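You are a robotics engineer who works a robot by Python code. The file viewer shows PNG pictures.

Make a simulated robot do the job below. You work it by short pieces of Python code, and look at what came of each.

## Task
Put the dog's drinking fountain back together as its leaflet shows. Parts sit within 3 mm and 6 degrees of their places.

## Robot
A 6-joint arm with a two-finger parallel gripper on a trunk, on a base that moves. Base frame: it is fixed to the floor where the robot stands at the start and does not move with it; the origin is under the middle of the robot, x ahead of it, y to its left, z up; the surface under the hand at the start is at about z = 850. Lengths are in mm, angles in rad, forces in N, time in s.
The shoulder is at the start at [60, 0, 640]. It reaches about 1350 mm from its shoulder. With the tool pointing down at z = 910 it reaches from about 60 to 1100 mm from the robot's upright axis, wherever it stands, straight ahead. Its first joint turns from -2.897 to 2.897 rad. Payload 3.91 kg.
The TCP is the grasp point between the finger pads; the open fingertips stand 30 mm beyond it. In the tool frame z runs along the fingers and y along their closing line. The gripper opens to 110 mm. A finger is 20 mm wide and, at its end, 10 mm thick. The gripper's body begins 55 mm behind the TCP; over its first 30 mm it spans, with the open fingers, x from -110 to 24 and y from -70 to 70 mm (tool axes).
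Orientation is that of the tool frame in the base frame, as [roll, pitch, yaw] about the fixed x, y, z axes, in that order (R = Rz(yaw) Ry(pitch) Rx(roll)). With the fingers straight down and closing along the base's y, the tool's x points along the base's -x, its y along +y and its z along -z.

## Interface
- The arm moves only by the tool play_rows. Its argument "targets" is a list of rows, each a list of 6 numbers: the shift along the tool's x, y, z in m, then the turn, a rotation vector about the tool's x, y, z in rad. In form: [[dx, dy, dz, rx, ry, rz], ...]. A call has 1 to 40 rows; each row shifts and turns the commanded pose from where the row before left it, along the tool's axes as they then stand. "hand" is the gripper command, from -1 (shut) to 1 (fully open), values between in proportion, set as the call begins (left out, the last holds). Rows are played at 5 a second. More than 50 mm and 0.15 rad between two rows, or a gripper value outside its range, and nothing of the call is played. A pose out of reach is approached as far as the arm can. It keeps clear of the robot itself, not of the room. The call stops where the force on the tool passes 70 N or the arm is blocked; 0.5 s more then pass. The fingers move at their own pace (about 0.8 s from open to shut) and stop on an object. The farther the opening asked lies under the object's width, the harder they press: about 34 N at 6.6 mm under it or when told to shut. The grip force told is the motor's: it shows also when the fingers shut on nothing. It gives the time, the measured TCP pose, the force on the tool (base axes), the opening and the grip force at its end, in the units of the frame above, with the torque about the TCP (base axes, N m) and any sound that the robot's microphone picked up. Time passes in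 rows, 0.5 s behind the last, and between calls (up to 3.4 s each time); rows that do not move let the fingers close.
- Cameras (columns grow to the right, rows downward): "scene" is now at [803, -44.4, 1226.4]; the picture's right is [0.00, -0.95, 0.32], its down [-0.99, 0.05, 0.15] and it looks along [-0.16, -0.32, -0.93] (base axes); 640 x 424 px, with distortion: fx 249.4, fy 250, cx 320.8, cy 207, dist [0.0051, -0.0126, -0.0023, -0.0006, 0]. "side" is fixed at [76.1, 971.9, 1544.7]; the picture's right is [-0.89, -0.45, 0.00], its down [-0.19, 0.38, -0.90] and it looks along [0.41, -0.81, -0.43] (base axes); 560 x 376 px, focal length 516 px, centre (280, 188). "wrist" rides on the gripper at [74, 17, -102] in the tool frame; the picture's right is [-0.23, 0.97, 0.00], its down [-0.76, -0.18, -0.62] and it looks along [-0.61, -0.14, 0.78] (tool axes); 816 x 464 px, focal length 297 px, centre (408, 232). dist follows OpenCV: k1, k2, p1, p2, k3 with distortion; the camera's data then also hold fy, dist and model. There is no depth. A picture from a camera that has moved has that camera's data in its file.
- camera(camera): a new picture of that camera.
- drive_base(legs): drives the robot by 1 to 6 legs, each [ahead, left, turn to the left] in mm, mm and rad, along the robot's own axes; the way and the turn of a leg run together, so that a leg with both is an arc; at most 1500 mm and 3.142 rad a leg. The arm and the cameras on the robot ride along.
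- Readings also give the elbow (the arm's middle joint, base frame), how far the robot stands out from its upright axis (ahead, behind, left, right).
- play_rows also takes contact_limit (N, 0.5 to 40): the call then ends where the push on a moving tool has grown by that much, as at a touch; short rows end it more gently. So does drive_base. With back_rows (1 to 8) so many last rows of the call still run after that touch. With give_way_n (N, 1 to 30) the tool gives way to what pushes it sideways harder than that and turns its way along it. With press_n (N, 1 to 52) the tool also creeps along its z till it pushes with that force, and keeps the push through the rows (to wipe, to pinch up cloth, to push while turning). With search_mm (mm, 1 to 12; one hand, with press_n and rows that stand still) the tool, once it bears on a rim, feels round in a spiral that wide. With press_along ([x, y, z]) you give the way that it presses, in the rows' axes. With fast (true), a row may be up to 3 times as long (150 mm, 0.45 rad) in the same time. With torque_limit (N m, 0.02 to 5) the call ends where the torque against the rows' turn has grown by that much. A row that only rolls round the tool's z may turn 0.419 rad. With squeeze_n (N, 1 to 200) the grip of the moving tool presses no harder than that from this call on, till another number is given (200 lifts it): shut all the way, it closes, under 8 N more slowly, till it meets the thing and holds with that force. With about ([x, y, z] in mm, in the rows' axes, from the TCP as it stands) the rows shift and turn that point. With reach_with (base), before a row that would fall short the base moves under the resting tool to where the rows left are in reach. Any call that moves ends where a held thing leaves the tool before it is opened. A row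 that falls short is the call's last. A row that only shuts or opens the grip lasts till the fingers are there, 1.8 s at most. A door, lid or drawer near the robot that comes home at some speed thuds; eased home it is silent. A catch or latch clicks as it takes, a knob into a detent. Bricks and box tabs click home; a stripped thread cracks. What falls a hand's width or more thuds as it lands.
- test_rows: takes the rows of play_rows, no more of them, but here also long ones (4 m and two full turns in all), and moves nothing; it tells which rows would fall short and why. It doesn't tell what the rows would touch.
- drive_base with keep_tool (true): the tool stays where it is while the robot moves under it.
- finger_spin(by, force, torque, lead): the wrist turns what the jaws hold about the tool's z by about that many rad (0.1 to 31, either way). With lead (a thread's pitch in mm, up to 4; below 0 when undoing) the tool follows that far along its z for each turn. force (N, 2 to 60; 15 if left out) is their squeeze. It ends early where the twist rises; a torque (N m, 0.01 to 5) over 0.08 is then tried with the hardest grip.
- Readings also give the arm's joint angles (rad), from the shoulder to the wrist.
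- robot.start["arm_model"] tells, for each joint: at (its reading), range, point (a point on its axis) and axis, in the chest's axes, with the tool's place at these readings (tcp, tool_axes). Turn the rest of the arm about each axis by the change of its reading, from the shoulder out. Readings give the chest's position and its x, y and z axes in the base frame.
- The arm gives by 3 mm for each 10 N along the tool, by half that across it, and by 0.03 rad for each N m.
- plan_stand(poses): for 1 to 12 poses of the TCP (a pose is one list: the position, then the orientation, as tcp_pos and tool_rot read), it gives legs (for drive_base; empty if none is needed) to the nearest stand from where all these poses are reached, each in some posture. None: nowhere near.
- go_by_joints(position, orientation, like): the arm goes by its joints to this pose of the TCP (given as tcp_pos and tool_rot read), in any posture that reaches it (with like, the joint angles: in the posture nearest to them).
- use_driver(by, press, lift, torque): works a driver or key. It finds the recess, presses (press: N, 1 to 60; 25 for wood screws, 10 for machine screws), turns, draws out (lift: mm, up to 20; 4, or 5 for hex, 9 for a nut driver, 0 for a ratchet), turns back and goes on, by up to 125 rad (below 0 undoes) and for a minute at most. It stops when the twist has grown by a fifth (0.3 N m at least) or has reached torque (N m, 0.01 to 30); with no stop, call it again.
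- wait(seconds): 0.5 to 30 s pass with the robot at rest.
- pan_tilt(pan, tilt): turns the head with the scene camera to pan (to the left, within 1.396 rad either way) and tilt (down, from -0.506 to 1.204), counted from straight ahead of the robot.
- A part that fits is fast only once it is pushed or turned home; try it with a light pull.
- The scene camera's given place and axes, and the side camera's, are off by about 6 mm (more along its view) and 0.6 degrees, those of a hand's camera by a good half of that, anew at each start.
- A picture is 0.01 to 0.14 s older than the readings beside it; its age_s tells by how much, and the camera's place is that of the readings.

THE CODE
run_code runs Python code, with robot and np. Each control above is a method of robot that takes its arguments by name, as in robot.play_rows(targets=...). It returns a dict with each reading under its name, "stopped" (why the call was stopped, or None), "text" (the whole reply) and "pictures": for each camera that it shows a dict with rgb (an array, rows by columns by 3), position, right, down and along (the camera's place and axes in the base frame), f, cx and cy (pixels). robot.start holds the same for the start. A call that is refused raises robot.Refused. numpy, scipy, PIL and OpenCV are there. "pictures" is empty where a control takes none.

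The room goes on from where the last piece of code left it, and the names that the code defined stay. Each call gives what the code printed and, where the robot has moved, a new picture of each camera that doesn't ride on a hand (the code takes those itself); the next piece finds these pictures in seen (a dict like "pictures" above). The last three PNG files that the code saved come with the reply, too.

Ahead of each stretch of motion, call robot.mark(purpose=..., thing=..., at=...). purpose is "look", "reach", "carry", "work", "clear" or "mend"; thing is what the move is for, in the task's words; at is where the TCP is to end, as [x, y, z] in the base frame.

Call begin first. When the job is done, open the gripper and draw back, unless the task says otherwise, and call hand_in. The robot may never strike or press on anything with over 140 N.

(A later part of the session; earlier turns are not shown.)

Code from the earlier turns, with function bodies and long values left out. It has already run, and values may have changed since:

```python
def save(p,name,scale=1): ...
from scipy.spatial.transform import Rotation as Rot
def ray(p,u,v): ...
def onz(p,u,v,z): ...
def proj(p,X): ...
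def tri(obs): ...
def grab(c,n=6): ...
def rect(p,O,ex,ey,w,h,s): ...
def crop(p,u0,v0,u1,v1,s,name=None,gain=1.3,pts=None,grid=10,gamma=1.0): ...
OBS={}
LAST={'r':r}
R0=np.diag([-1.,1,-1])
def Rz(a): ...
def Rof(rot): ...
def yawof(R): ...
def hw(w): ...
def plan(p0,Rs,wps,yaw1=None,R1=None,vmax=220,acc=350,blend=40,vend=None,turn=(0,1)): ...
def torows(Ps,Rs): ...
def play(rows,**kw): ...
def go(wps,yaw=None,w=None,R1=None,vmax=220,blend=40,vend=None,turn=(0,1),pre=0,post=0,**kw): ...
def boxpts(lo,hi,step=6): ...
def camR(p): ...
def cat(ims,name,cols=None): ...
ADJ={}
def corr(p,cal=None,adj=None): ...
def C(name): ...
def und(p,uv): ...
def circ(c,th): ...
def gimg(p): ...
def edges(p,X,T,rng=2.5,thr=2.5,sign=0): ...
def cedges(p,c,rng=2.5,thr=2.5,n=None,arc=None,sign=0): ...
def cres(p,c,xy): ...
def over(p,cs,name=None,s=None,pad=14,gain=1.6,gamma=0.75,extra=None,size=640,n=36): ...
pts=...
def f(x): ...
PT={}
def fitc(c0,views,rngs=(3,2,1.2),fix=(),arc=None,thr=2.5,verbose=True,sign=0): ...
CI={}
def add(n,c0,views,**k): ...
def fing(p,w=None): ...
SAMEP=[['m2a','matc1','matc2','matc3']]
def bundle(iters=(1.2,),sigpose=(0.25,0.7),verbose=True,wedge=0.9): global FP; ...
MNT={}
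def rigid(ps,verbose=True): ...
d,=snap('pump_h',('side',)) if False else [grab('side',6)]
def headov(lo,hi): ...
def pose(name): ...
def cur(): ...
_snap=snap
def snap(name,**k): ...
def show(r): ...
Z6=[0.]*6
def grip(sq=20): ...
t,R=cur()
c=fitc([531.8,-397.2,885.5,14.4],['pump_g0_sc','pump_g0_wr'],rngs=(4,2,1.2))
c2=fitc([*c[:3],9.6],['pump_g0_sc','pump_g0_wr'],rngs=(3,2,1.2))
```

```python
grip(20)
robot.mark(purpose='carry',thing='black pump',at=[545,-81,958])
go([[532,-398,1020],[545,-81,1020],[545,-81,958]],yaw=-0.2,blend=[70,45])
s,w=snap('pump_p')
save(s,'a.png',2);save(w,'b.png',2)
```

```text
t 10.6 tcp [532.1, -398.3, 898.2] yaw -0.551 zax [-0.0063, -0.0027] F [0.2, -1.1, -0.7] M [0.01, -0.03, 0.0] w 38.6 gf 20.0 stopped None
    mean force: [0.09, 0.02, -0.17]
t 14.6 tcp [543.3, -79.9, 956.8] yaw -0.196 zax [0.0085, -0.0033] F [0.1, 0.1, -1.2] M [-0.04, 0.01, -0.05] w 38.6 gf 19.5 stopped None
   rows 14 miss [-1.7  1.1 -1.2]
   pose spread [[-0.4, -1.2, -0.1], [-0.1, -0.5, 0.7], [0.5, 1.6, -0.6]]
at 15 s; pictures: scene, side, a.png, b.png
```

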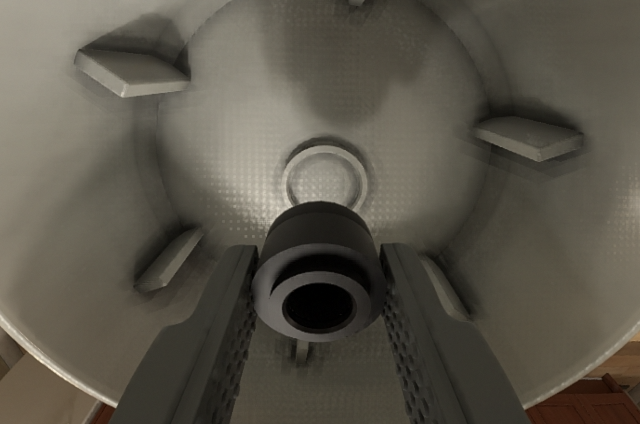

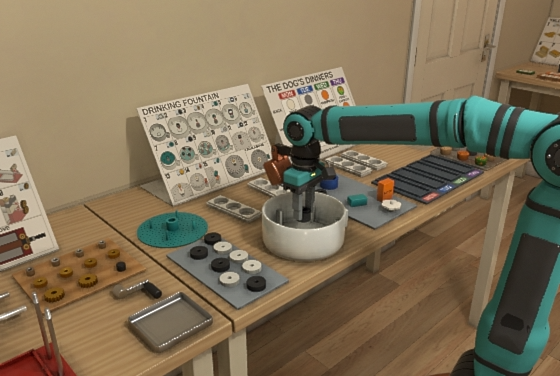

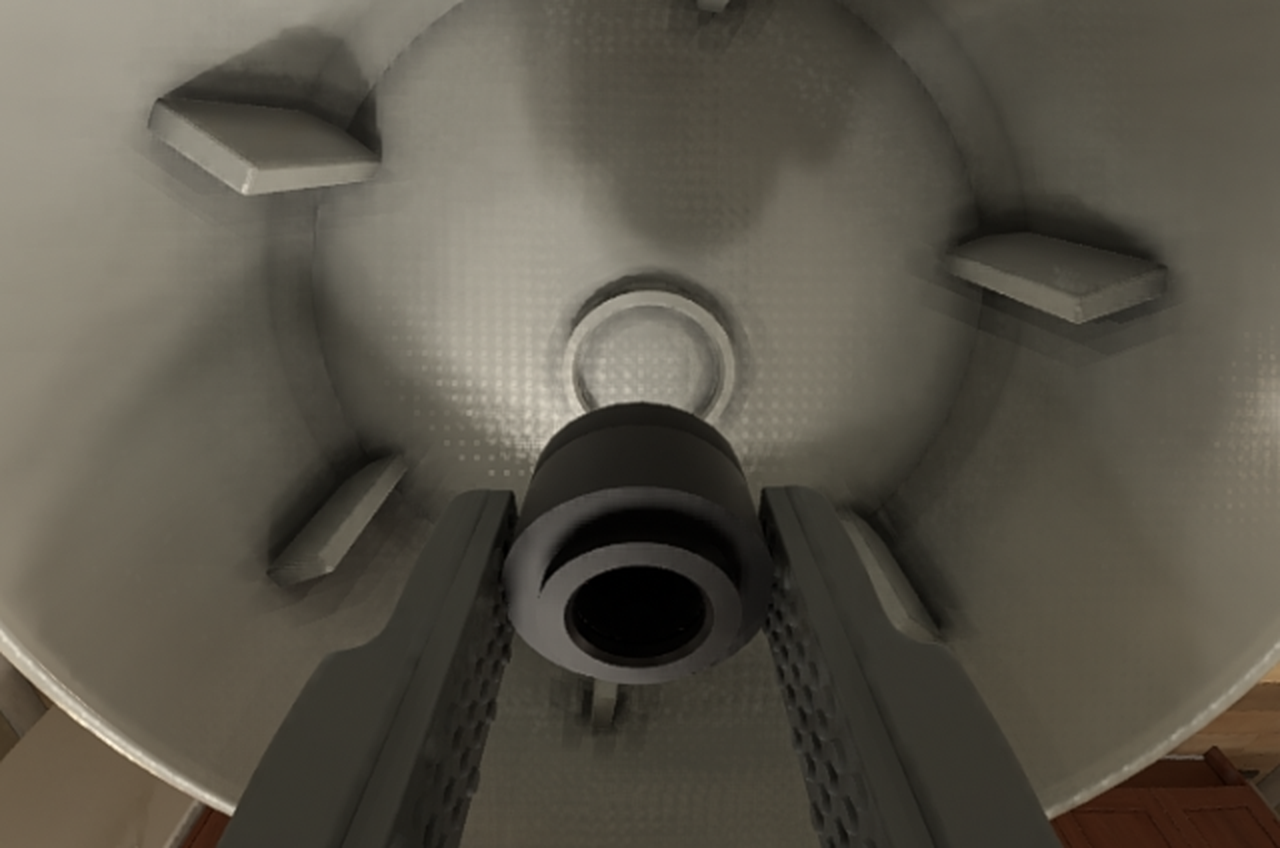

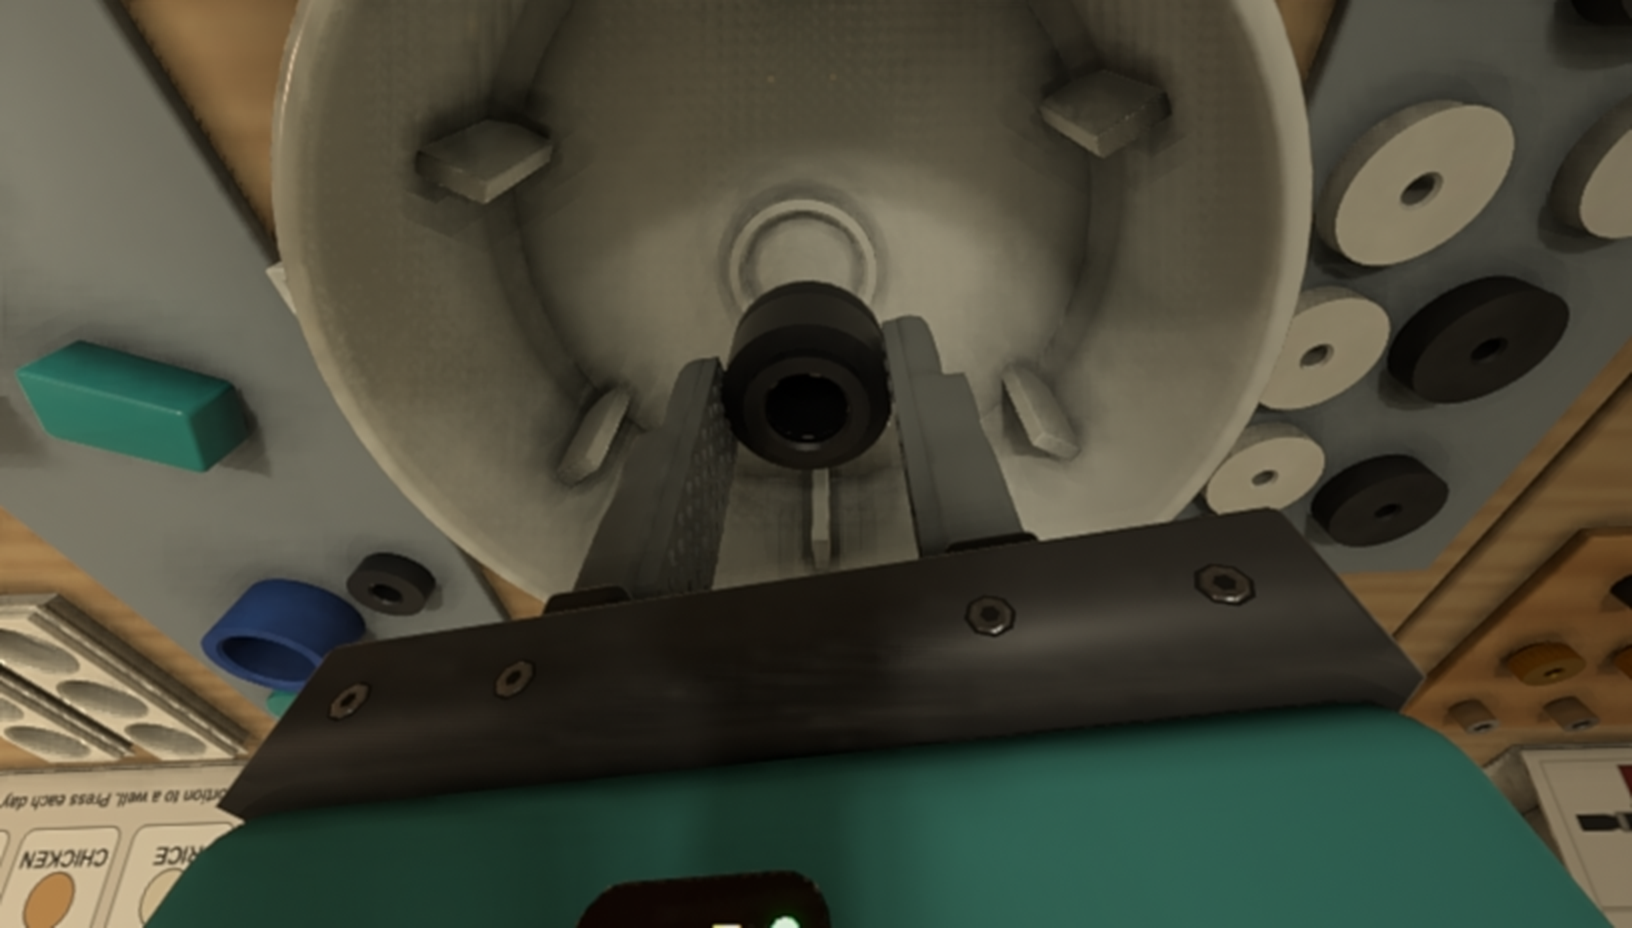

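```python
V=['pump_p_sc','pump_p_wr']
t,R=cur()
X,e=tri([(C(V[0]),325,184),(C(V[1]),401.5,132)]);print(X,e)
add('fring_out',[*X,25],V,rngs=(3,2,1.2),arc=1.9)
add('fring_in',[*CI['fring_out'][0][:3],21.7],V,rngs=(1.5,1.2),arc=1.9)
hb=fitc([*(t+R@[0,0,13]),14.4],V,rngs=(3,2,1.2));print('boss in tool',R.T@(hb[:3]-t))
hh=fitc([*(t+R@[0,0,14]),9.5],V,rngs=(3,2,1.2));print('hole in tool',R.T@(hh[:3]-t))
ht=fitc([*(t+R@[0,0,17]),20],V,rngs=(3,2,1.2));print('top in tool',R.T@(ht[:3]-t))
hbo=fitc([*(t+R@[0,0,42]),20],V,rngs=(3,2,1.2),arc=1.0,fix=(3,));print('bottom in tool',R.T@(hbo[:3]-t))
cat([over(C(v),[CI['fring_out'][0],CI['fring_in'][0],hb,hh,ht,hbo],size=900,gain=1.5) for v in V],'a.png')
```

```text
[542.89 -81.69 853.84] [array([-0.8, -0.1]), array([-0.7,  0.1])]
fring_out [541.92 -81.26 857.43  25.26] [(41, 0.16), (23, 0.55)]
fring_in [541.73 -81.1  859.72  22.02] [(41, 0.28), (32, 0.45)]
[543.88 -78.71 944.59  14.26] [(54, 0.21), (62, 0.27)]
boss in tool [-0.14  0.08 12.35]
[543.81 -78.66 943.5    9.39] [(68, 0.15), (56, 0.24)]
hole in tool [-0.04  0.12 13.44]
[543.88 -78.69 940.59  19.88] [(65, 0.2), (65, 0.16)]
top in tool [-0.1   0.1  16.35]
[544.13 -78.69 917.72  20.  ] [(22, 0.13), (23, 0.14)]
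bottom in tool [-0.19  0.14 39.22]
at 15 s; pictures: a.png
```

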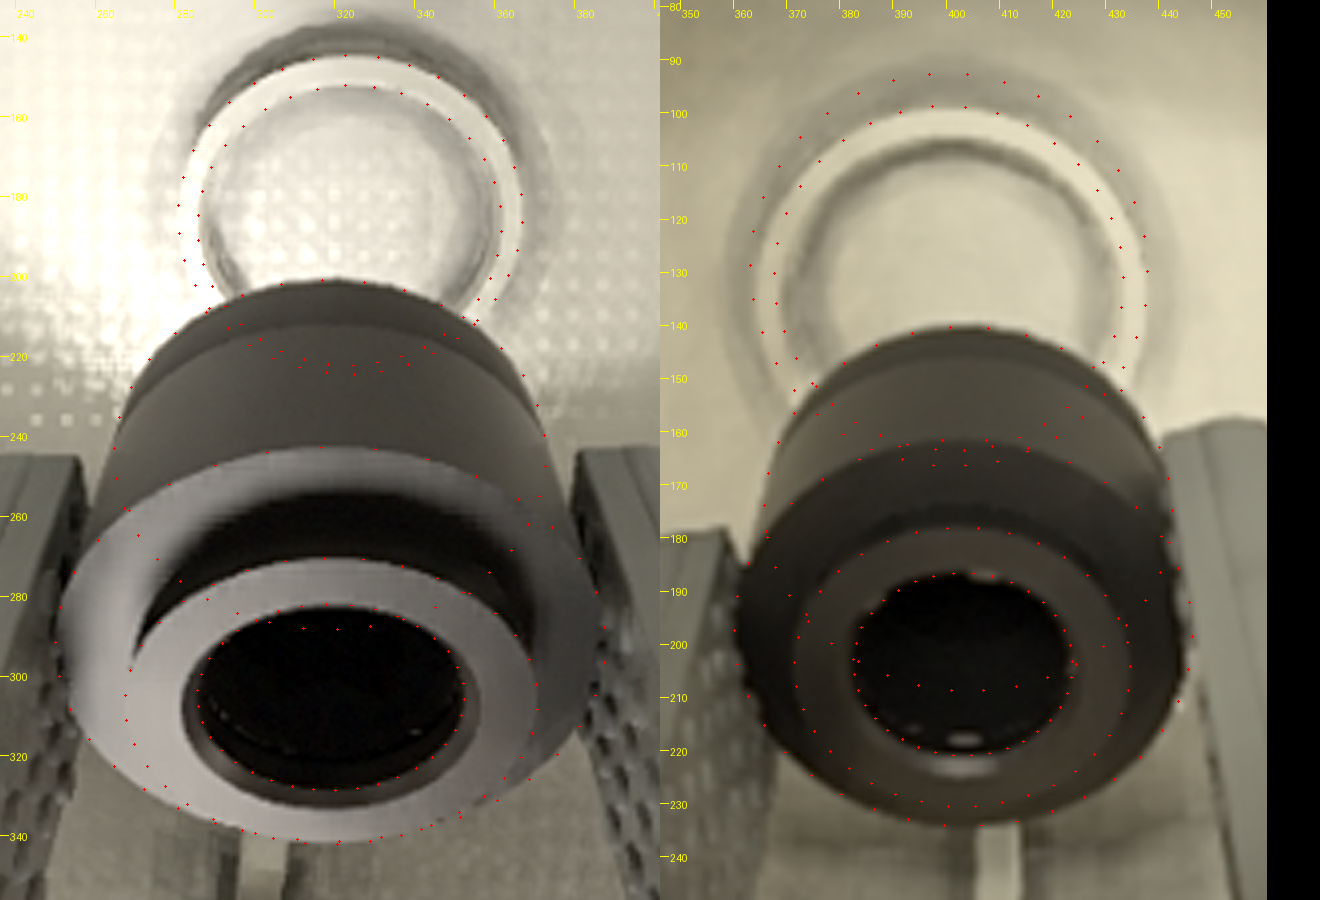

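```python
add('fring_out',[544,-81.5,863.5,24],V,rngs=(2,1.5,1.2),arc=1.9)
add('fring_in',[*CI['fring_out'][0][:3],20.6],V,rngs=(1.5,1.2),arc=1.9)
for n in('w3','w4','w2'): pass
CI['w4'][1]=CI['w4'][1]+['pump_p_wr']
for n in('pump_hole','pump_boss','pump_top'): CI[n][1]=CI[n][1]+['pump_g0_sc','pump_g0_wr']
CI['ring_top'][1]=CI['ring_top'][1]+['pump_g0_sc','pump_p_wr']
CI['sl_out'][1]=CI['sl_out'][1]+['pump_g0_sc','pump_p_wr']
CI['rim_out'][1]=CI['rim_out'][1]+['pump_p_wr','pump_p_sc']
cat([over(C(v),[CI['fring_out'][0],CI['fring_in'][0]],size=700,gain=1.3) for v in V],'a.png')
p=C('pump_p_wr');th=np.linspace(0,2*np.pi,150)
crop(p,0,0,816,330,2,'b.png',1.5,np.concatenate([proj(p,circ(CI[n][0],th)) for n in('w4','w3','w2','w1','rim_out','ring_top','sl_out')]),50,0.8)
```

```text
fring_out [543.78 -81.61 861.95  24.48] [(42, 0.15), (42, 0.11)]
fring_in [543.45 -81.43 860.44  20.59] [(35, 0.1), (38, 0.37)]
at 15 s; pictures: a.png, b.png
```

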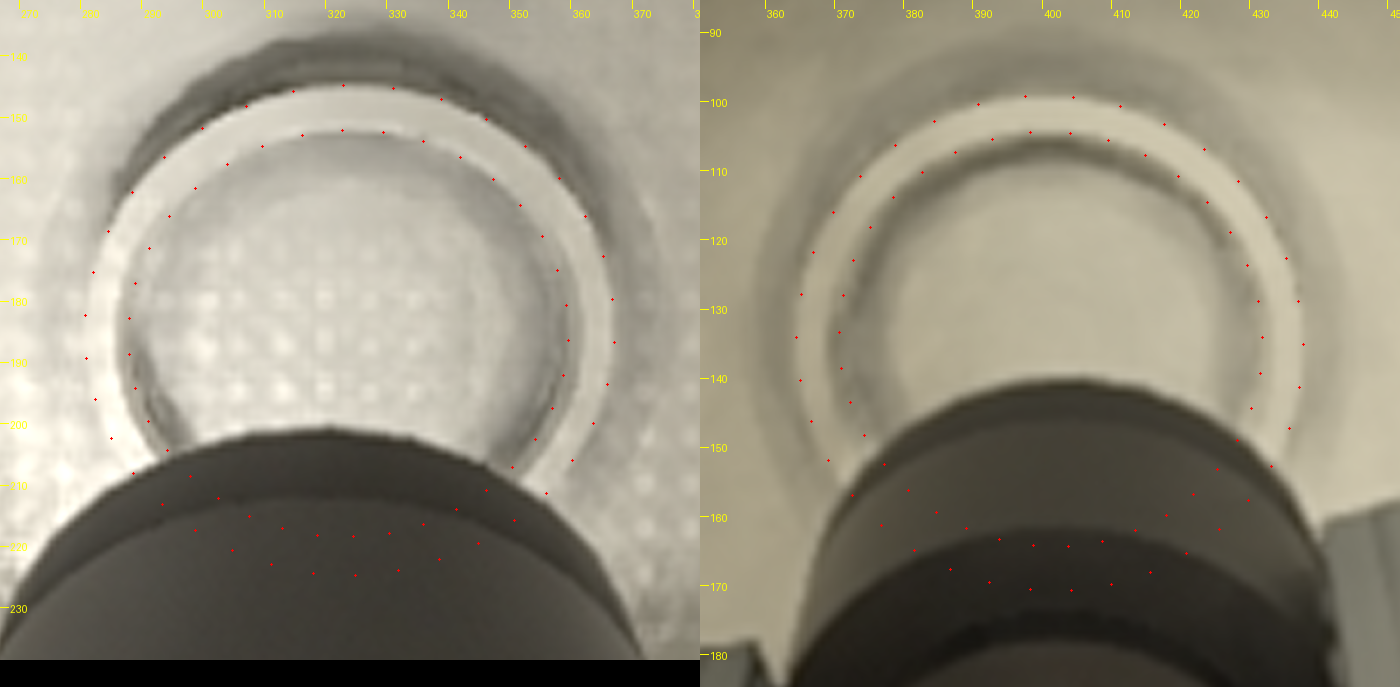

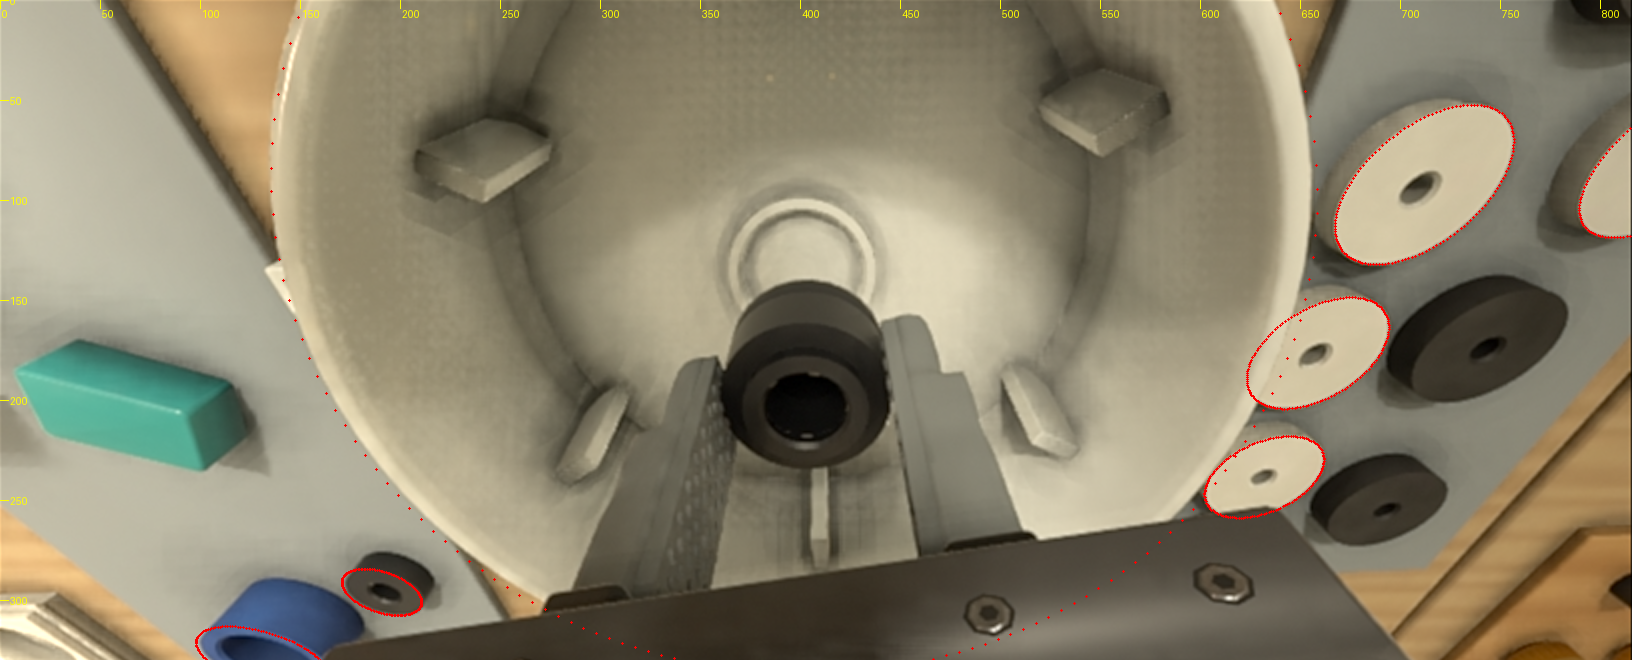

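```python
used2=pose('pump_h')
CI['rim_out'][1]=['a_sc','c_sc','c_wr','pump_p_wr']
CI['w3'][1]+=['pump_p_wr'];CI['w2'][1]+=['pump_p_wr'];CI['w1'][1]+=['pump_p_wr']
CI.pop('fring_in');CI.pop('ring_hole');CI.pop('sl_in');CI.pop('hub_in')
bundle((3,1.5,1.2),sigpose=(0.6,1.5))
def T(t,R): M=np.eye(4);M[:3,:3]=R;M[:3,3]=t;return M
def tgt(p,yaw): return T(p,Rz(yaw)@R0)
def desc(M): return np.r_[M[:3,3],M[:2,2]*1000,yawof(M[:3,:3])*1000].round(1)
CMD=T(*pose('c'));print('c',desc(CMD))
CMD=CMD@np.linalg.inv(T([709.8,-12.3,1190.8],Rof([-3.14,-0.002,3.14])))@tgt([535,-401,965],-0.55);print(desc(CMD),desc(T(*pose('pump_h'))))
CMD=CMD@np.linalg.inv(T(*used2))@tgt([531.8,-397.2,898.5],yawof(used2[1]));print(desc(CMD),desc(T(*pose('pump_g0'))))
Rg=Rot.from_rotvec(np.cross([0,0,-1],[-0.0063,-0.0027,-1])).as_matrix()@Rz(-0.551)@R0
CMD=CMD@np.linalg.inv(T([532.1,-398.3,898.2],Rg))@tgt([545,-81,958],-0.2);print(desc(CMD),desc(T(*pose('pump_p'))))
```

```text
scene [ 0.31  3.03  0.24  3.74 -1.73 10.4 ] +- [0.11 0.19 0.3  1.04 0.88 0.95]
wrist [ 3.41 -0.44  2.84 -3.33 -5.17 -4.32] +- [0.17 0.25 0.32 1.1  0.96 0.9 ]
side [-1.51 -2.22  1.15 -0.18  0.28  0.96] +- [2.35 2.53 2.71 1.75 1.62 2.14]
finger [9.46 0.89 0.03] [-0.41  0.47  0.03  0.21 -0.17  0.76  0.34  1.26  0.18 -0.08  0.14 -0.51
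  0.28 -0.09  0.03 -0.97  0.1  -0.9   1.58 -0.48  1.34 -0.02  0.76 -0.09
  0.53 -0.66 -0.25  0.06 -0.2   1.25]
a [ 0.14  0.07  0.37  0.04  0.2  -0.04]
b [ 0.27  0.07 -0.33  0.2  -0.48  0.51]
c [-0.48 -0.37  0.02 -0.45  0.27  0.82]
pump_g0 [-0.12  0.19 -0.33 -0.43 -0.19 -0.02]
pump_h [ 0.4  -0.   -0.24 -0.3   0.29  0.36]
pump_p [-0.28  0.05  0.43 -0.72  0.17 -1.47]
pump_hole [ 531.99 -397.19  884.12    9.45] [('pump_h_sc', 0.13), ('pump_h_wr', 0.19), ('pump_g0_sc', 0.1), ('pump_g0_wr', 0.16)]
pump_boss [ 532.06 -397.23  885.23   14.38] [('pump_h_sc', 0.14), ('pump_h_wr', 0.15), ('pump_g0_sc', 0.15), ('pump_g0_wr', 0.12)]
pump_top [ 532.1  -397.24  881.24   19.94] [('pump_h_sc', 0.16), ('pump_h_wr', 0.15), ('pump_g0_sc', 0.11), ('pump_g0_wr', 0.15)]
ring_top [ 602.57 -339.14  869.24   18.01] [('pump_h_sc', 0.06), ('pump_h_wr', 0.12), ('c_wr', 0.11), ('a_sc', 0.14), ('pump_g0_sc', 0.08), ('pump_p_wr', 0.11)]
sl_out [ 604.8  -410.52  887.47   28.93] [('pump_h_sc', 0.14), ('pump_h_wr', 0.2), ('a_sc', 0.09), ('c_sc', 0.09), ('c_wr', 0.08), ('pump_g0_sc', 0.17), ('pump_p_wr', 0.13)]
cap [ 714.29 -365.13  870.61   11.08] [('pump_h_wr', 0.12), ('a_sc', 0.05), ('c_sc', 0.12), ('c_wr', 0.18)]
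w1 [699.39  57.2  867.85  22.27] [('a_sc', 0.11), ('c_sc', 0.08), ('c_wr', 0.21), ('pump_p_wr', 0.08)]
w2 [643.53  73.11 867.84  22.17] [('a_sc', 0.11), ('c_sc', 0.09), ('pump_p_wr', 0.11)]
w3 [614.   163.08 867.82  22.12] [('a_sc', 0.07), ('c_sc', 0.08), ('pump_p_wr', 0.04)]
w4 [593.74  97.31 867.84  22.13] [('a_sc', 0.07), ('c_sc', 0.1), ('pump_p_wr', 0.08)]
hub_out [881.25  22.17 879.51  16.09] [('a_sc', 0.12), ('b_sc', 0.13), ('c_wr', 0.08)]
tray [881.52  22.55 851.76  94.38] [('a_sc', 0.11), ('b_sc', 0.13), ('c_wr', 0.26), ('c_sc', 0.08), ('b_si', 0.3)]
rim_out [544.92 -81.44 945.81 103.71] [('a_sc', 0.15), ('c_sc', 0.17), ('c_wr', 0.09), ('pump_p_wr', 0.69)]
fring_out [543.51 -81.65 862.33  24.48] [('pump_p_sc', 0.15), ('pump_p_wr', 0.1)]
c [ 709.2  -13.  1190.1   -3.1   -2.    -0.1]
[ 534.7 -402.   964.6   -1.1   -0.4 -548.5] [ 534.9 -402.1  965.9    4.     1.2 -543. ]
[ 531.6 -397.2  897.1   -5.2   -2.  -548.5] [ 531.4 -398.7  898.7   -0.8   -5.  -551. ]
[ 543.6  -79.9  957.1    1.1    0.7 -197.5] [ 543.4  -78.7  957.4    6.5   -2.1 -197.5]
at 15 s; pictures: none, as the robot has not moved
```

```python
LOG=[]
def play(rows,**kw):
    global CMD
    r=robot.play_rows(targets=rows,**kw);LAST['r']=r;show(r)
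    for q in rows: CMD=CMD@T(np.array(q[:3])*1000,Rot.from_rotvec(q[3:]).as_matrix())
    M=T(r['tcp_pos'],Rof(r['tool_rot']));print('   read-cmd',desc(M)-desc(CMD));LOG.append((r['time'],CMD.copy(),M,r['joint angles'],r['stopped']))
    return r
BC=CI['fring_out'][0][:2].copy()
robot.mark(purpose='carry',thing='black pump',at=[BC[0],BC[1],898])
go([[BC[0],BC[1],935],[BC[0],BC[1],908]],vmax=90)
s,w=snap('pump_p2');print(desc(T(*cur())))
save(s,'a.png',2);save(w,'b.png',2)
```

```text
t 15.9 tcp [543.2, -81.6, 908.0] yaw -0.199 zax [-0.0009, 0.0008] F [-0.4, 0.8, -1.2] M [0.03, 0.0, 0.0] w 38.3 gf 20.3 stopped None
   read-cmd [-0.3  1.2  0.3  4.4 -2.  -1.1]
   rows 5 miss [-0.31  0.05  0.  ]
   pose spread [[0.2, 0.3, -0.7], [0.0, -0.1, 0.0], [-0.2, -0.1, 0.6]]
[ 543.   -81.9  908.7   -2.8    0.9 -197.5]
at 16 s; pictures: scene, side, a.png, b.png
```

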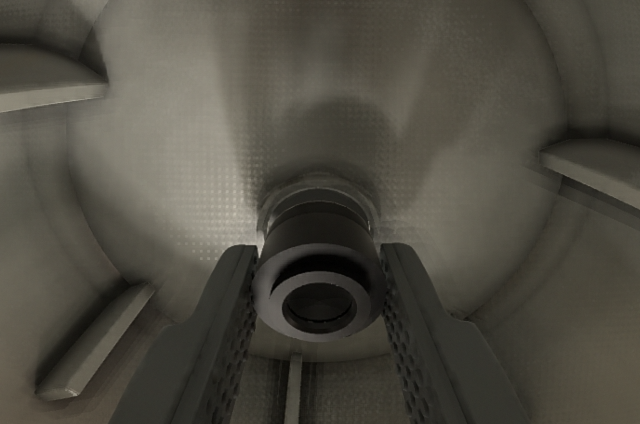

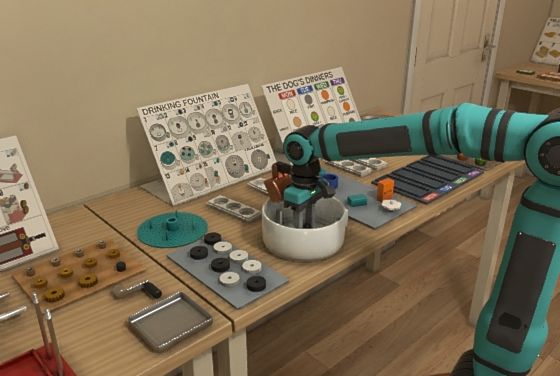

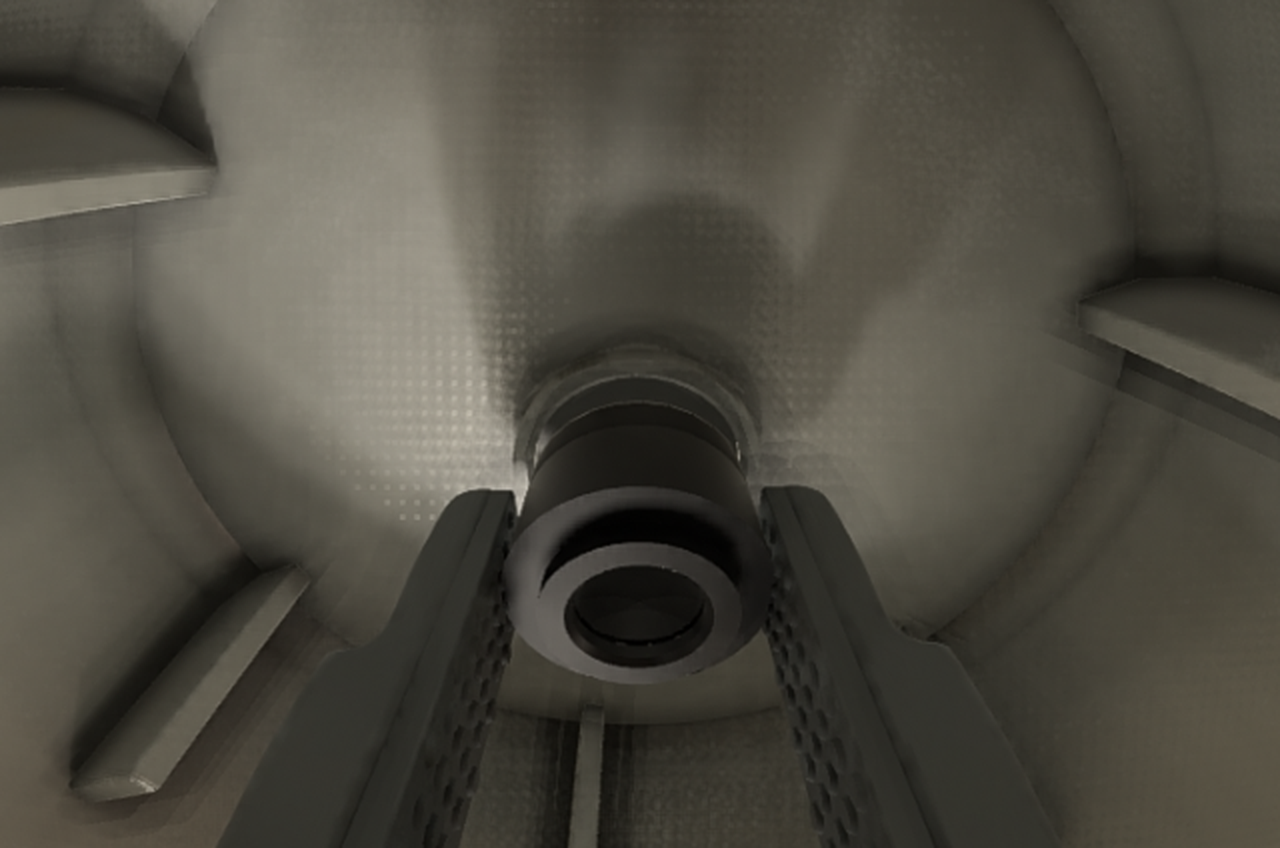

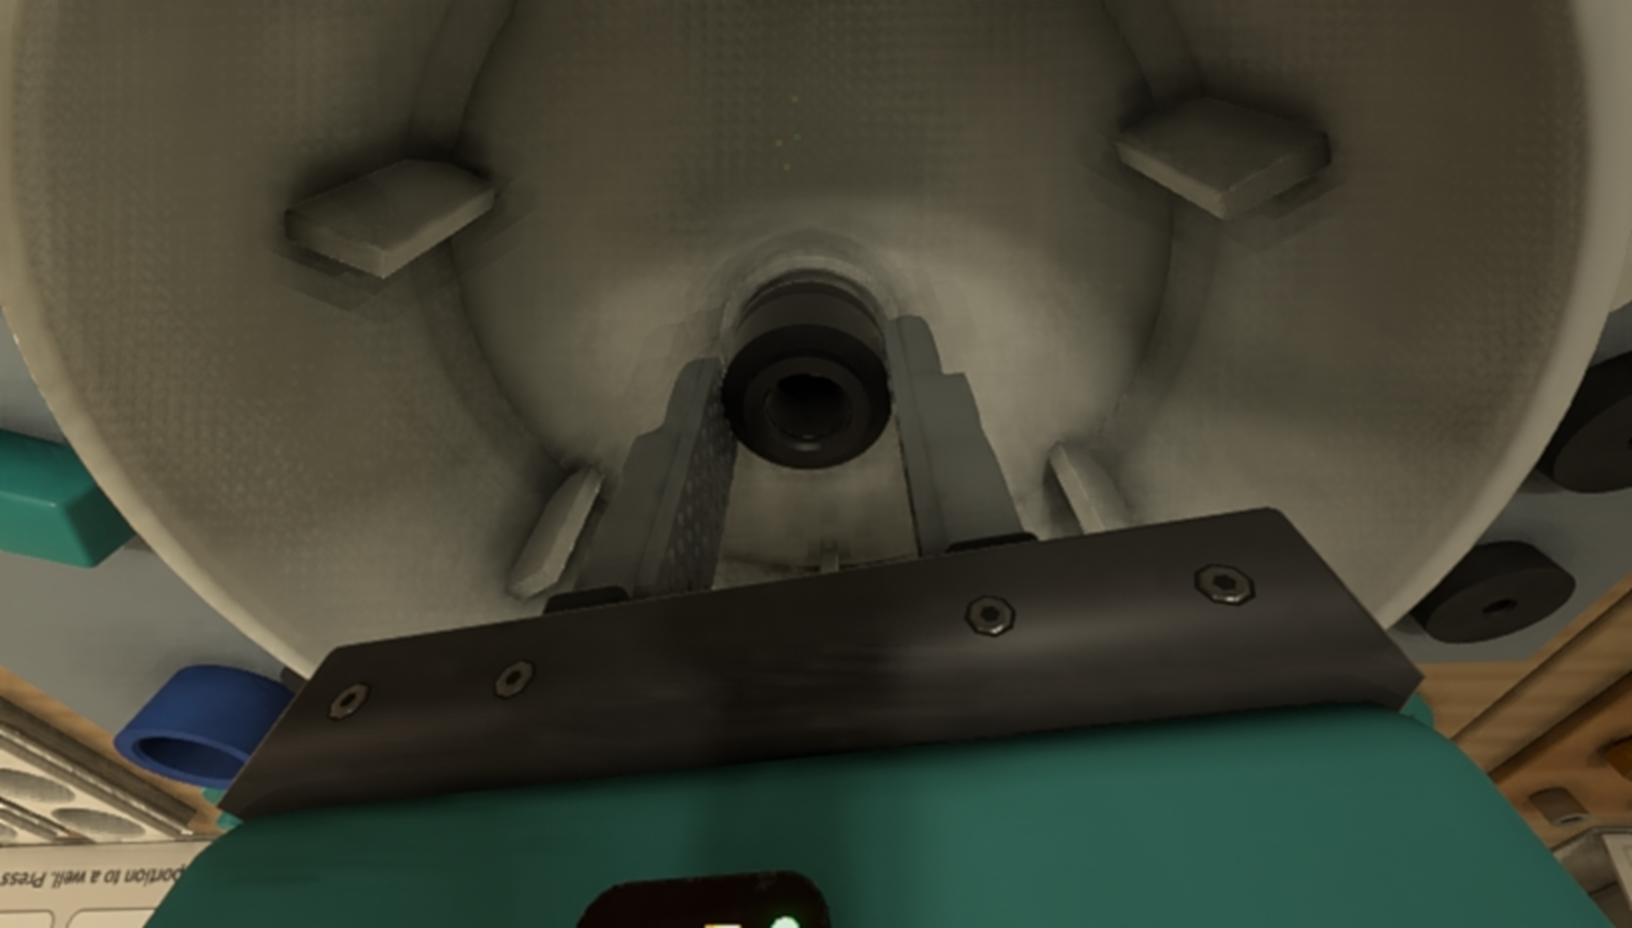

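```python
def down(d,lim=6,dx=0,dy=0,step=2.5,**kw):
    global CMD
    t,R=cur();n=int(np.ceil(d/step));m=max(1,min(2,n))
    rows=[list(map(float,np.r_[R.T@np.array([dx/m if i<m else 0,dy/m if i<m else 0,-d/n])/1000,0,0,0])) for i in range(n)]
    r=play(rows,contact_limit=lim,**kw)
    if r['stopped']: CMD=T(r['tcp_pos'],CMD[:3,:3])
    return r
down(14,6,dx=0.4,dy=0.2)
s,w=snap('pump_p3');print(desc(T(*cur())))
cat([crop(s,220,140,420,360,3.5,None,2.2,None,20,0.8),crop(w,330,90,480,255,4.6,None,2.2,None,20,0.8)],'a.png')
```

```text
t 17.9 tcp [543.3, -82.7, 899.4] yaw -0.196 zax [-0.0015, -0.0023] F [-0.1, 1.0, 0.5] M [-0.01, -0.03, 0.04] w 38.3 gf 19.5 stopped stopped in row 6: the force on the tool changed by as much as was asked; the commanded pose now lies on the row's line, as far along as the tool got
    heard: snap
    stopped in row 6: the force on the tool changed by as much as was asked; the commanded pose now lies on the row's line, as far along as the tool got
   read-cmd [-0.6 -0.2  5.7  3.8 -5.1  1.9]
   pose spread [[-0.2, -0.8, 0.8], [0.2, -0.0, -0.4], [0.1, 0.8, -0.3]]
[ 543.5  -81.9  898.6   -1.6   -1.8 -196.1]
at 18 s; pictures: scene, side, a.png
```

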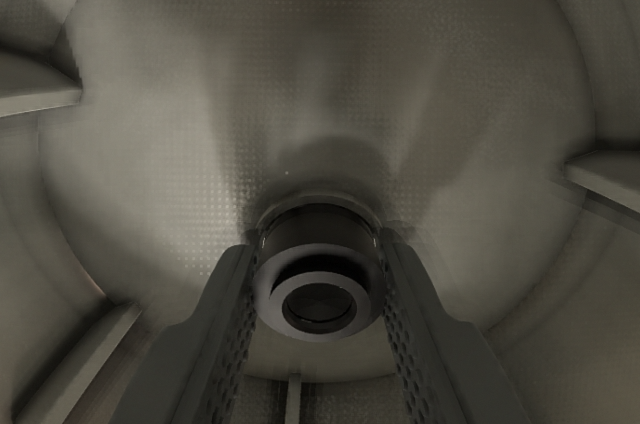

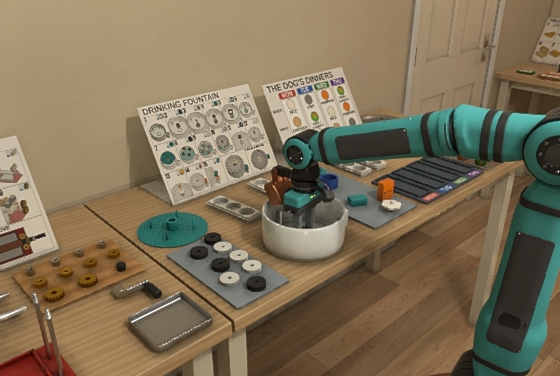

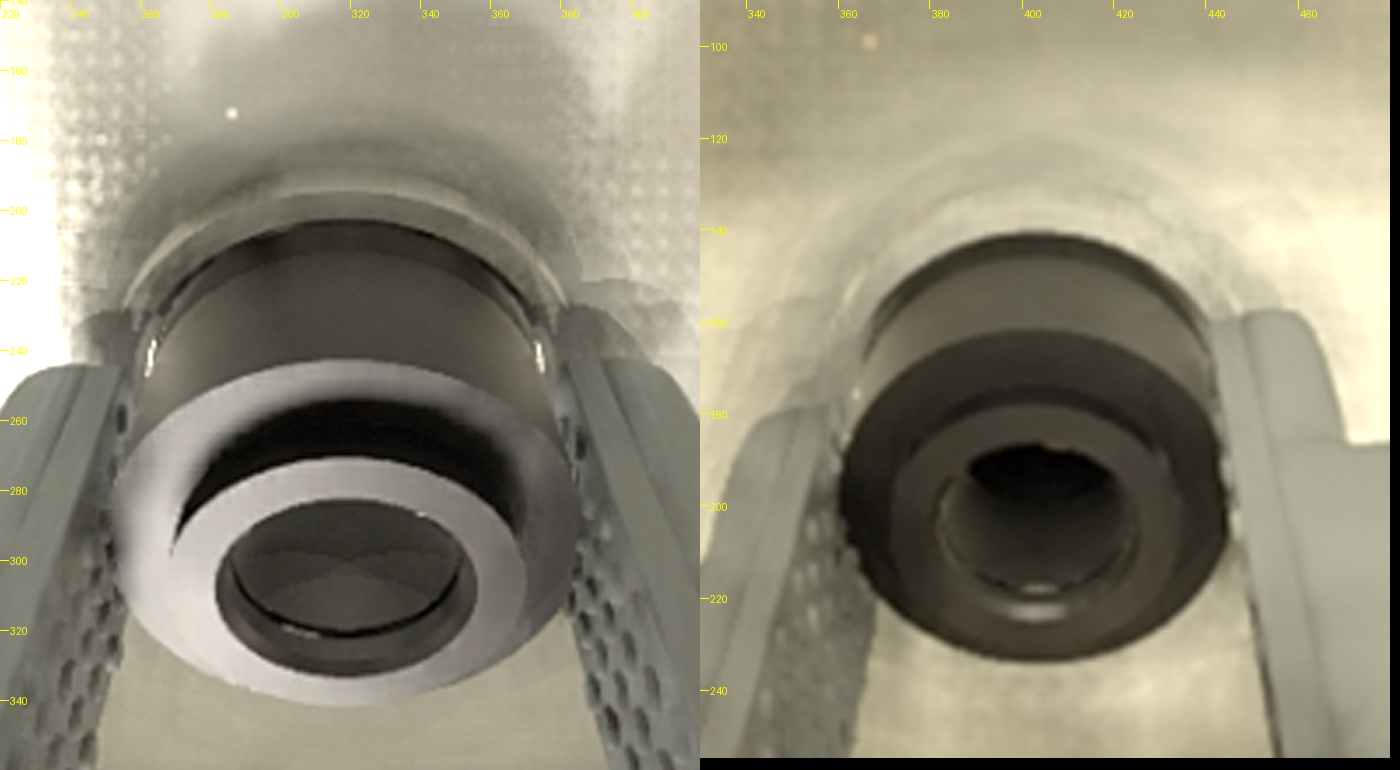

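```python
def T3(*o):
    X,e=tri([(C(a),u,v) for a,u,v in o]);print(X,np.array(e).ravel());return X
IMP=T3(('a_sc',462,201),('b_si',293.7,168),('c_wr',140,160))
COV=T3(('a_sc',473.5,238.5),('b_si',319.5,167.5),('c_wr',68,117))
TUB=T3(('a_sc',529,228),('c_wr',20,166))
print(onz(C('a_sc'),478,218.5,855.5),onz(C('c_wr'),84,141,855.5))
L2a=T3(('a_sc',471,182.5),('b_si',291.5,168.5),('c_wr',139,177))
L2b=T3(('a_sc',580.5,230.5),('b_si',367,139))
L2t=T3(('b_si',261.5,85),('c_wr',50,378))
TL=T3(('b_si',138,108),('b_sc',375,70.5))
print(PT['BL'],PT['BR'])
cat([crop(OBS['c_wr'],0,90,200,190,7,None,1.5),crop(OBS['a_sc'],435,180,545,250,10,None,1.5)],'a.png',1)
```

```text
[ 734.5  -428.65  885.01] [-1.3  0.4 -0.   0.2 -1.4  1.4]
[ 659.97 -469.14  885.93] [0.6 0.5 0.2 0.1 2.  0.8]
[ 691.22 -516.99  947.38] [-0.8  0.  -1.   0.6]
[ 690.53 -512.43  855.5 ] [ 694.66 -516.02  855.5 ]
[ 765.28 -478.65  859.01] [-0.7  0.1  0.2 -0.1 -0.   0.7]
[ 630.31 -874.69  858.37] [-0.3 -0.1  0.  -0.1]
[ 906.01 -529.32 1115.36] [-0.4  0.4 -2.2  0.6]
[1094.04 -133.04 1118.21] [-0.2 -0.3 -0.2  1.2]
[960.69 -87.05 855.59] [ 819.8  -482.73  854.84]
at 18 s; pictures: a.png
```

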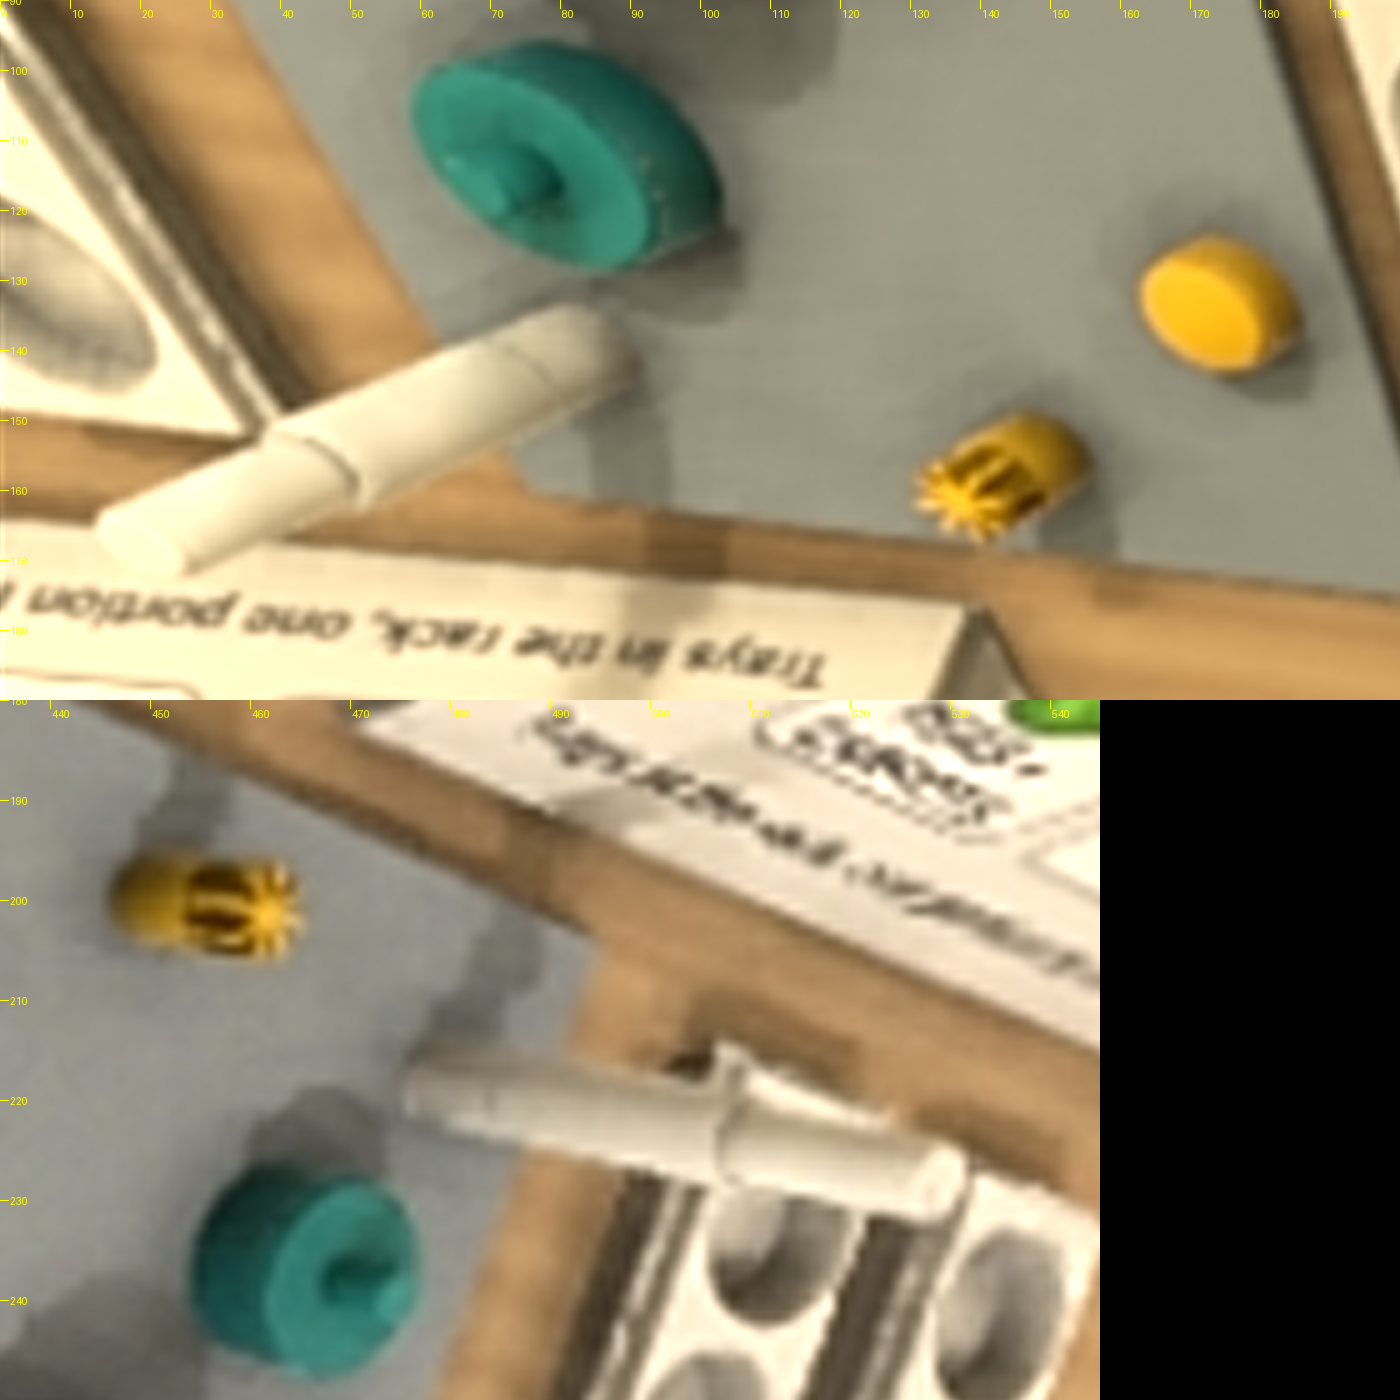

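```python
def cyl(x,y,r,z0,z1,st=4,solid=True):
    th=np.linspace(0,2*np.pi,max(8,int(2*np.pi*r/st)),endpoint=False)
    o=[circ([x,y,z,r],th) for z in np.linspace(z0,z1,max(2,int((z1-z0)/st)))]
    if solid: o+=[circ([x,y,z1,q],th) for q in np.arange(0,r,st)]
    return np.concatenate(o)
def quad(a,b,up,st=6):
    a,b,up=map(np.array,(a,b,up));s=np.linspace(0,1,int(np.linalg.norm(b-a)/st));t=np.linspace(0,1,int(np.linalg.norm(up)/st))
    return (a+s[:,None,None]*(b-a)+t[None,:,None]*up).reshape(-1,3)
UP=np.array([140,-48,268.])
OB=dict(card1=quad(PT['BL'],PT['BR'],UP),card2=quad(L2a,L2b,UP),tube=cyl(692,-514.5,8.5,856,949),sleeve=cyl(604.8,-410.5,29,856,888),cover=cyl(660,-469,21,856,887),
 imp=cyl(734.5,-428.7,9,856,886),cap=cyl(714.3,-365,11,856,871),ring=cyl(602.6,-339,18,856,870),bat=cyl(422,-397,21,856,920),bcov=cyl(485,-332,26,856,880),flower=cyl(386,-339,26,856,892),
 bowl=np.concatenate([cyl(544,-81.5,104,853,946,solid=False),cyl(544,-81.5,99.5,880,946,solid=False)]))
Rs_=MNT['scene'][1]
def rboxes(w):
    I=np.eye(3);o=np.zeros(3)
    B={'f1':(I,o,[-10,w/2,0],[10,w/2+11,30]),'f2':(I,o,[-10,-w/2-11,0],[10,-w/2,30]),'f1u':(I,o,[-11,w/2,-55],[11,w/2+19,6]),'f2u':(I,o,[-11,-w/2-19,-55],[11,-w/2,6]),
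       'body':(I,o,[-24,-70,-110],[24,70,-55]),'wcam':(I,o,[60,-12,-140],[112,46,-85]),'wrist':(I,o,[-50,-50,-260],[50,50,-110]),'brk':(I,o,[-100,-25,-145],[0,25,-112]),
       'head':(Rs_,MNT['scene'][0],[-27,-20,-77],[27,18,-14])}
    return B
def clear(t,yaw,w,skip=(),R=None,top=3):
    R=Rz(yaw)@R0 if R is None else R;out=[]
    for n,X in OB.items():
        if n in skip: continue
        Y=(X-t)@R
        if np.min(np.linalg.norm(Y,axis=1))>300: continue
        for b,(Rb,ob,lo,hi) in rboxes(w).items():
            Z=(Y-ob)@Rb;out.append((round(float(np.min(np.linalg.norm(np.maximum(np.maximum(np.array(lo)-Z,Z-hi),0),axis=1))),1),n,b))
    return sorted(out)[:top]
def pathclear(wps,yaw,w,skip=(),start=None,**k):
    p0,Rs=start or cur();Ps,Rr=plan(p0,Rs,wps,yaw,**k);best=[]
    for i in range(len(Ps)-1):
        for a in(0.5,1):
            c=clear(Ps[i]+(Ps[i+1]-Ps[i])*a,0,w,skip,Rr[i+1],1)
            if c: best.append((c[0],i))
    print('path clearance',sorted(best)[:3],'rows',len(Ps)-1)
for y in(-0.3,0,0.2,0.4): print('imp',y,clear(np.array([734.5,-428.7,902]),y,36,['imp']))
for y in(-0.5,-0.3,-0.1,0.3,1.2,1.6,2.0): print('cover',y,clear(np.array([660,-469,895]),y,58,['imp','cover']))
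for y in(-0.6,-0.3,0,0.3,0.6,0.9): print('tube',y,clear(np.array([692,-514.5,950]),y,34,['imp','cover','tube']))
pathclear([[543.5,-81.9,1000],[720,-402,1000],[734.5,-428.7,950]],0.15,52,blend=[40,50])
```

```text
imp -0.3 [(13.1, 'card2', 'head'), (18.0, 'tube', 'body'), (27.3, 'cap', 'f1')]
imp 0 [(18.0, 'tube', 'body'), (25.4, 'cap', 'f1'), (30.5, 'cap', 'f1u')]
imp 0.2 [(26.5, 'cap', 'f1'), (27.9, 'tube', 'body'), (30.9, 'card2', 'f2')]
imp 0.4 [(26.6, 'cap', 'f1'), (30.7, 'card2', 'body'), (31.1, 'cap', 'f1u')]
cover -0.5 [(0.0, 'tube', 'head'), (17.6, 'tube', 'body'), (30.8, 'tube', 'f2u')]
cover -0.3 [(2.0, 'tube', 'head'), (11.6, 'tube', 'body'), (24.5, 'tube', 'f2u')]
cover -0.1 [(4.1, 'tube', 'body'), (13.2, 'tube', 'head'), (17.0, 'tube', 'f2u')]
cover 0.3 [(0.5, 'tube', 'f2u'), (1.0, 'tube', 'body'), (5.8, 'sleeve', 'f1u')]
cover 1.2 [(1.0, 'tube', 'body'), (5.2, 'sleeve', 'f1u'), (11.5, 'tube', 'f2u')]
cover 1.6 [(14.0, 'tube', 'body'), (20.5, 'sleeve', 'f1u'), (22.9, 'sleeve', 'f1')]
cover 2.0 [(22.2, 'tube', 'body'), (31.0, 'tube', 'wcam'), (36.4, 'sleeve', 'f1u')]
tube -0.6 [(34.3, 'card2', 'head'), (58.6, 'card2', 'brk'), (65.2, 'card2', 'f1')]
tube -0.3 [(37.3, 'card2', 'head'), (60.7, 'card2', 'brk'), (70.7, 'card2', 'f2')]
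tube 0 [(34.2, 'card2', 'head'), (58.9, 'card2', 'brk'), (64.0, 'card2', 'f2')]
tube 0.3 [(38.2, 'card2', 'head'), (58.7, 'card2', 'f2'), (65.1, 'card2', 'brk')]
tube 0.6 [(48.7, 'card2', 'head'), (55.3, 'card2', 'f2'), (59.6, 'card2', 'body')]
tube 0.9 [(54.2, 'card2', 'f2'), (56.5, 'card2', 'body'), (58.9, 'card2', 'f2u')]
path clearance [((6.3, 'bowl', 'head'), 0), ((8.4, 'bowl', 'head'), 0), ((14.1, 'bowl', 'head'), 1)] rows 15
at 18 s; pictures: none, as the robot has not moved
```

```python
robot.mark(purpose='reach',thing='yellow impeller',at=[734.5,-428.7,950])
t,R=cur()
go([[t[0],t[1],1005],[734.5,-428.7,1005],[734.5,-428.7,950]],yaw=0.15,w=50,blend=[40,45],pre=2,turn=(0.2,0.85))
s,w=snap('imp_h');print(desc(T(*cur())))
save(s,'a.png',2);save(w,'b.png',2)
```

```text
t 22.9 tcp [734.5, -429.5, 948.3] yaw 0.151 zax [-0.0006, 0.0106] F [0.3, -0.6, -0.1] M [0.0, -0.01, 0.01] w 50.5 gf 0.1 stopped None
   read-cmd [ 0.5  0.5 -0.1  3.1  6.   1.9]
   rows 18 miss [ 0.  -0.8 -1.7]
   pose spread [[0.1, 0.3, -0.1], [-0.1, -0.2, 0.4], [0.0, -0.1, -0.3]]
[ 734.4 -429.8  948.4    0.1    9.   150. ]
at 23 s; pictures: scene, side, a.png, b.png
```

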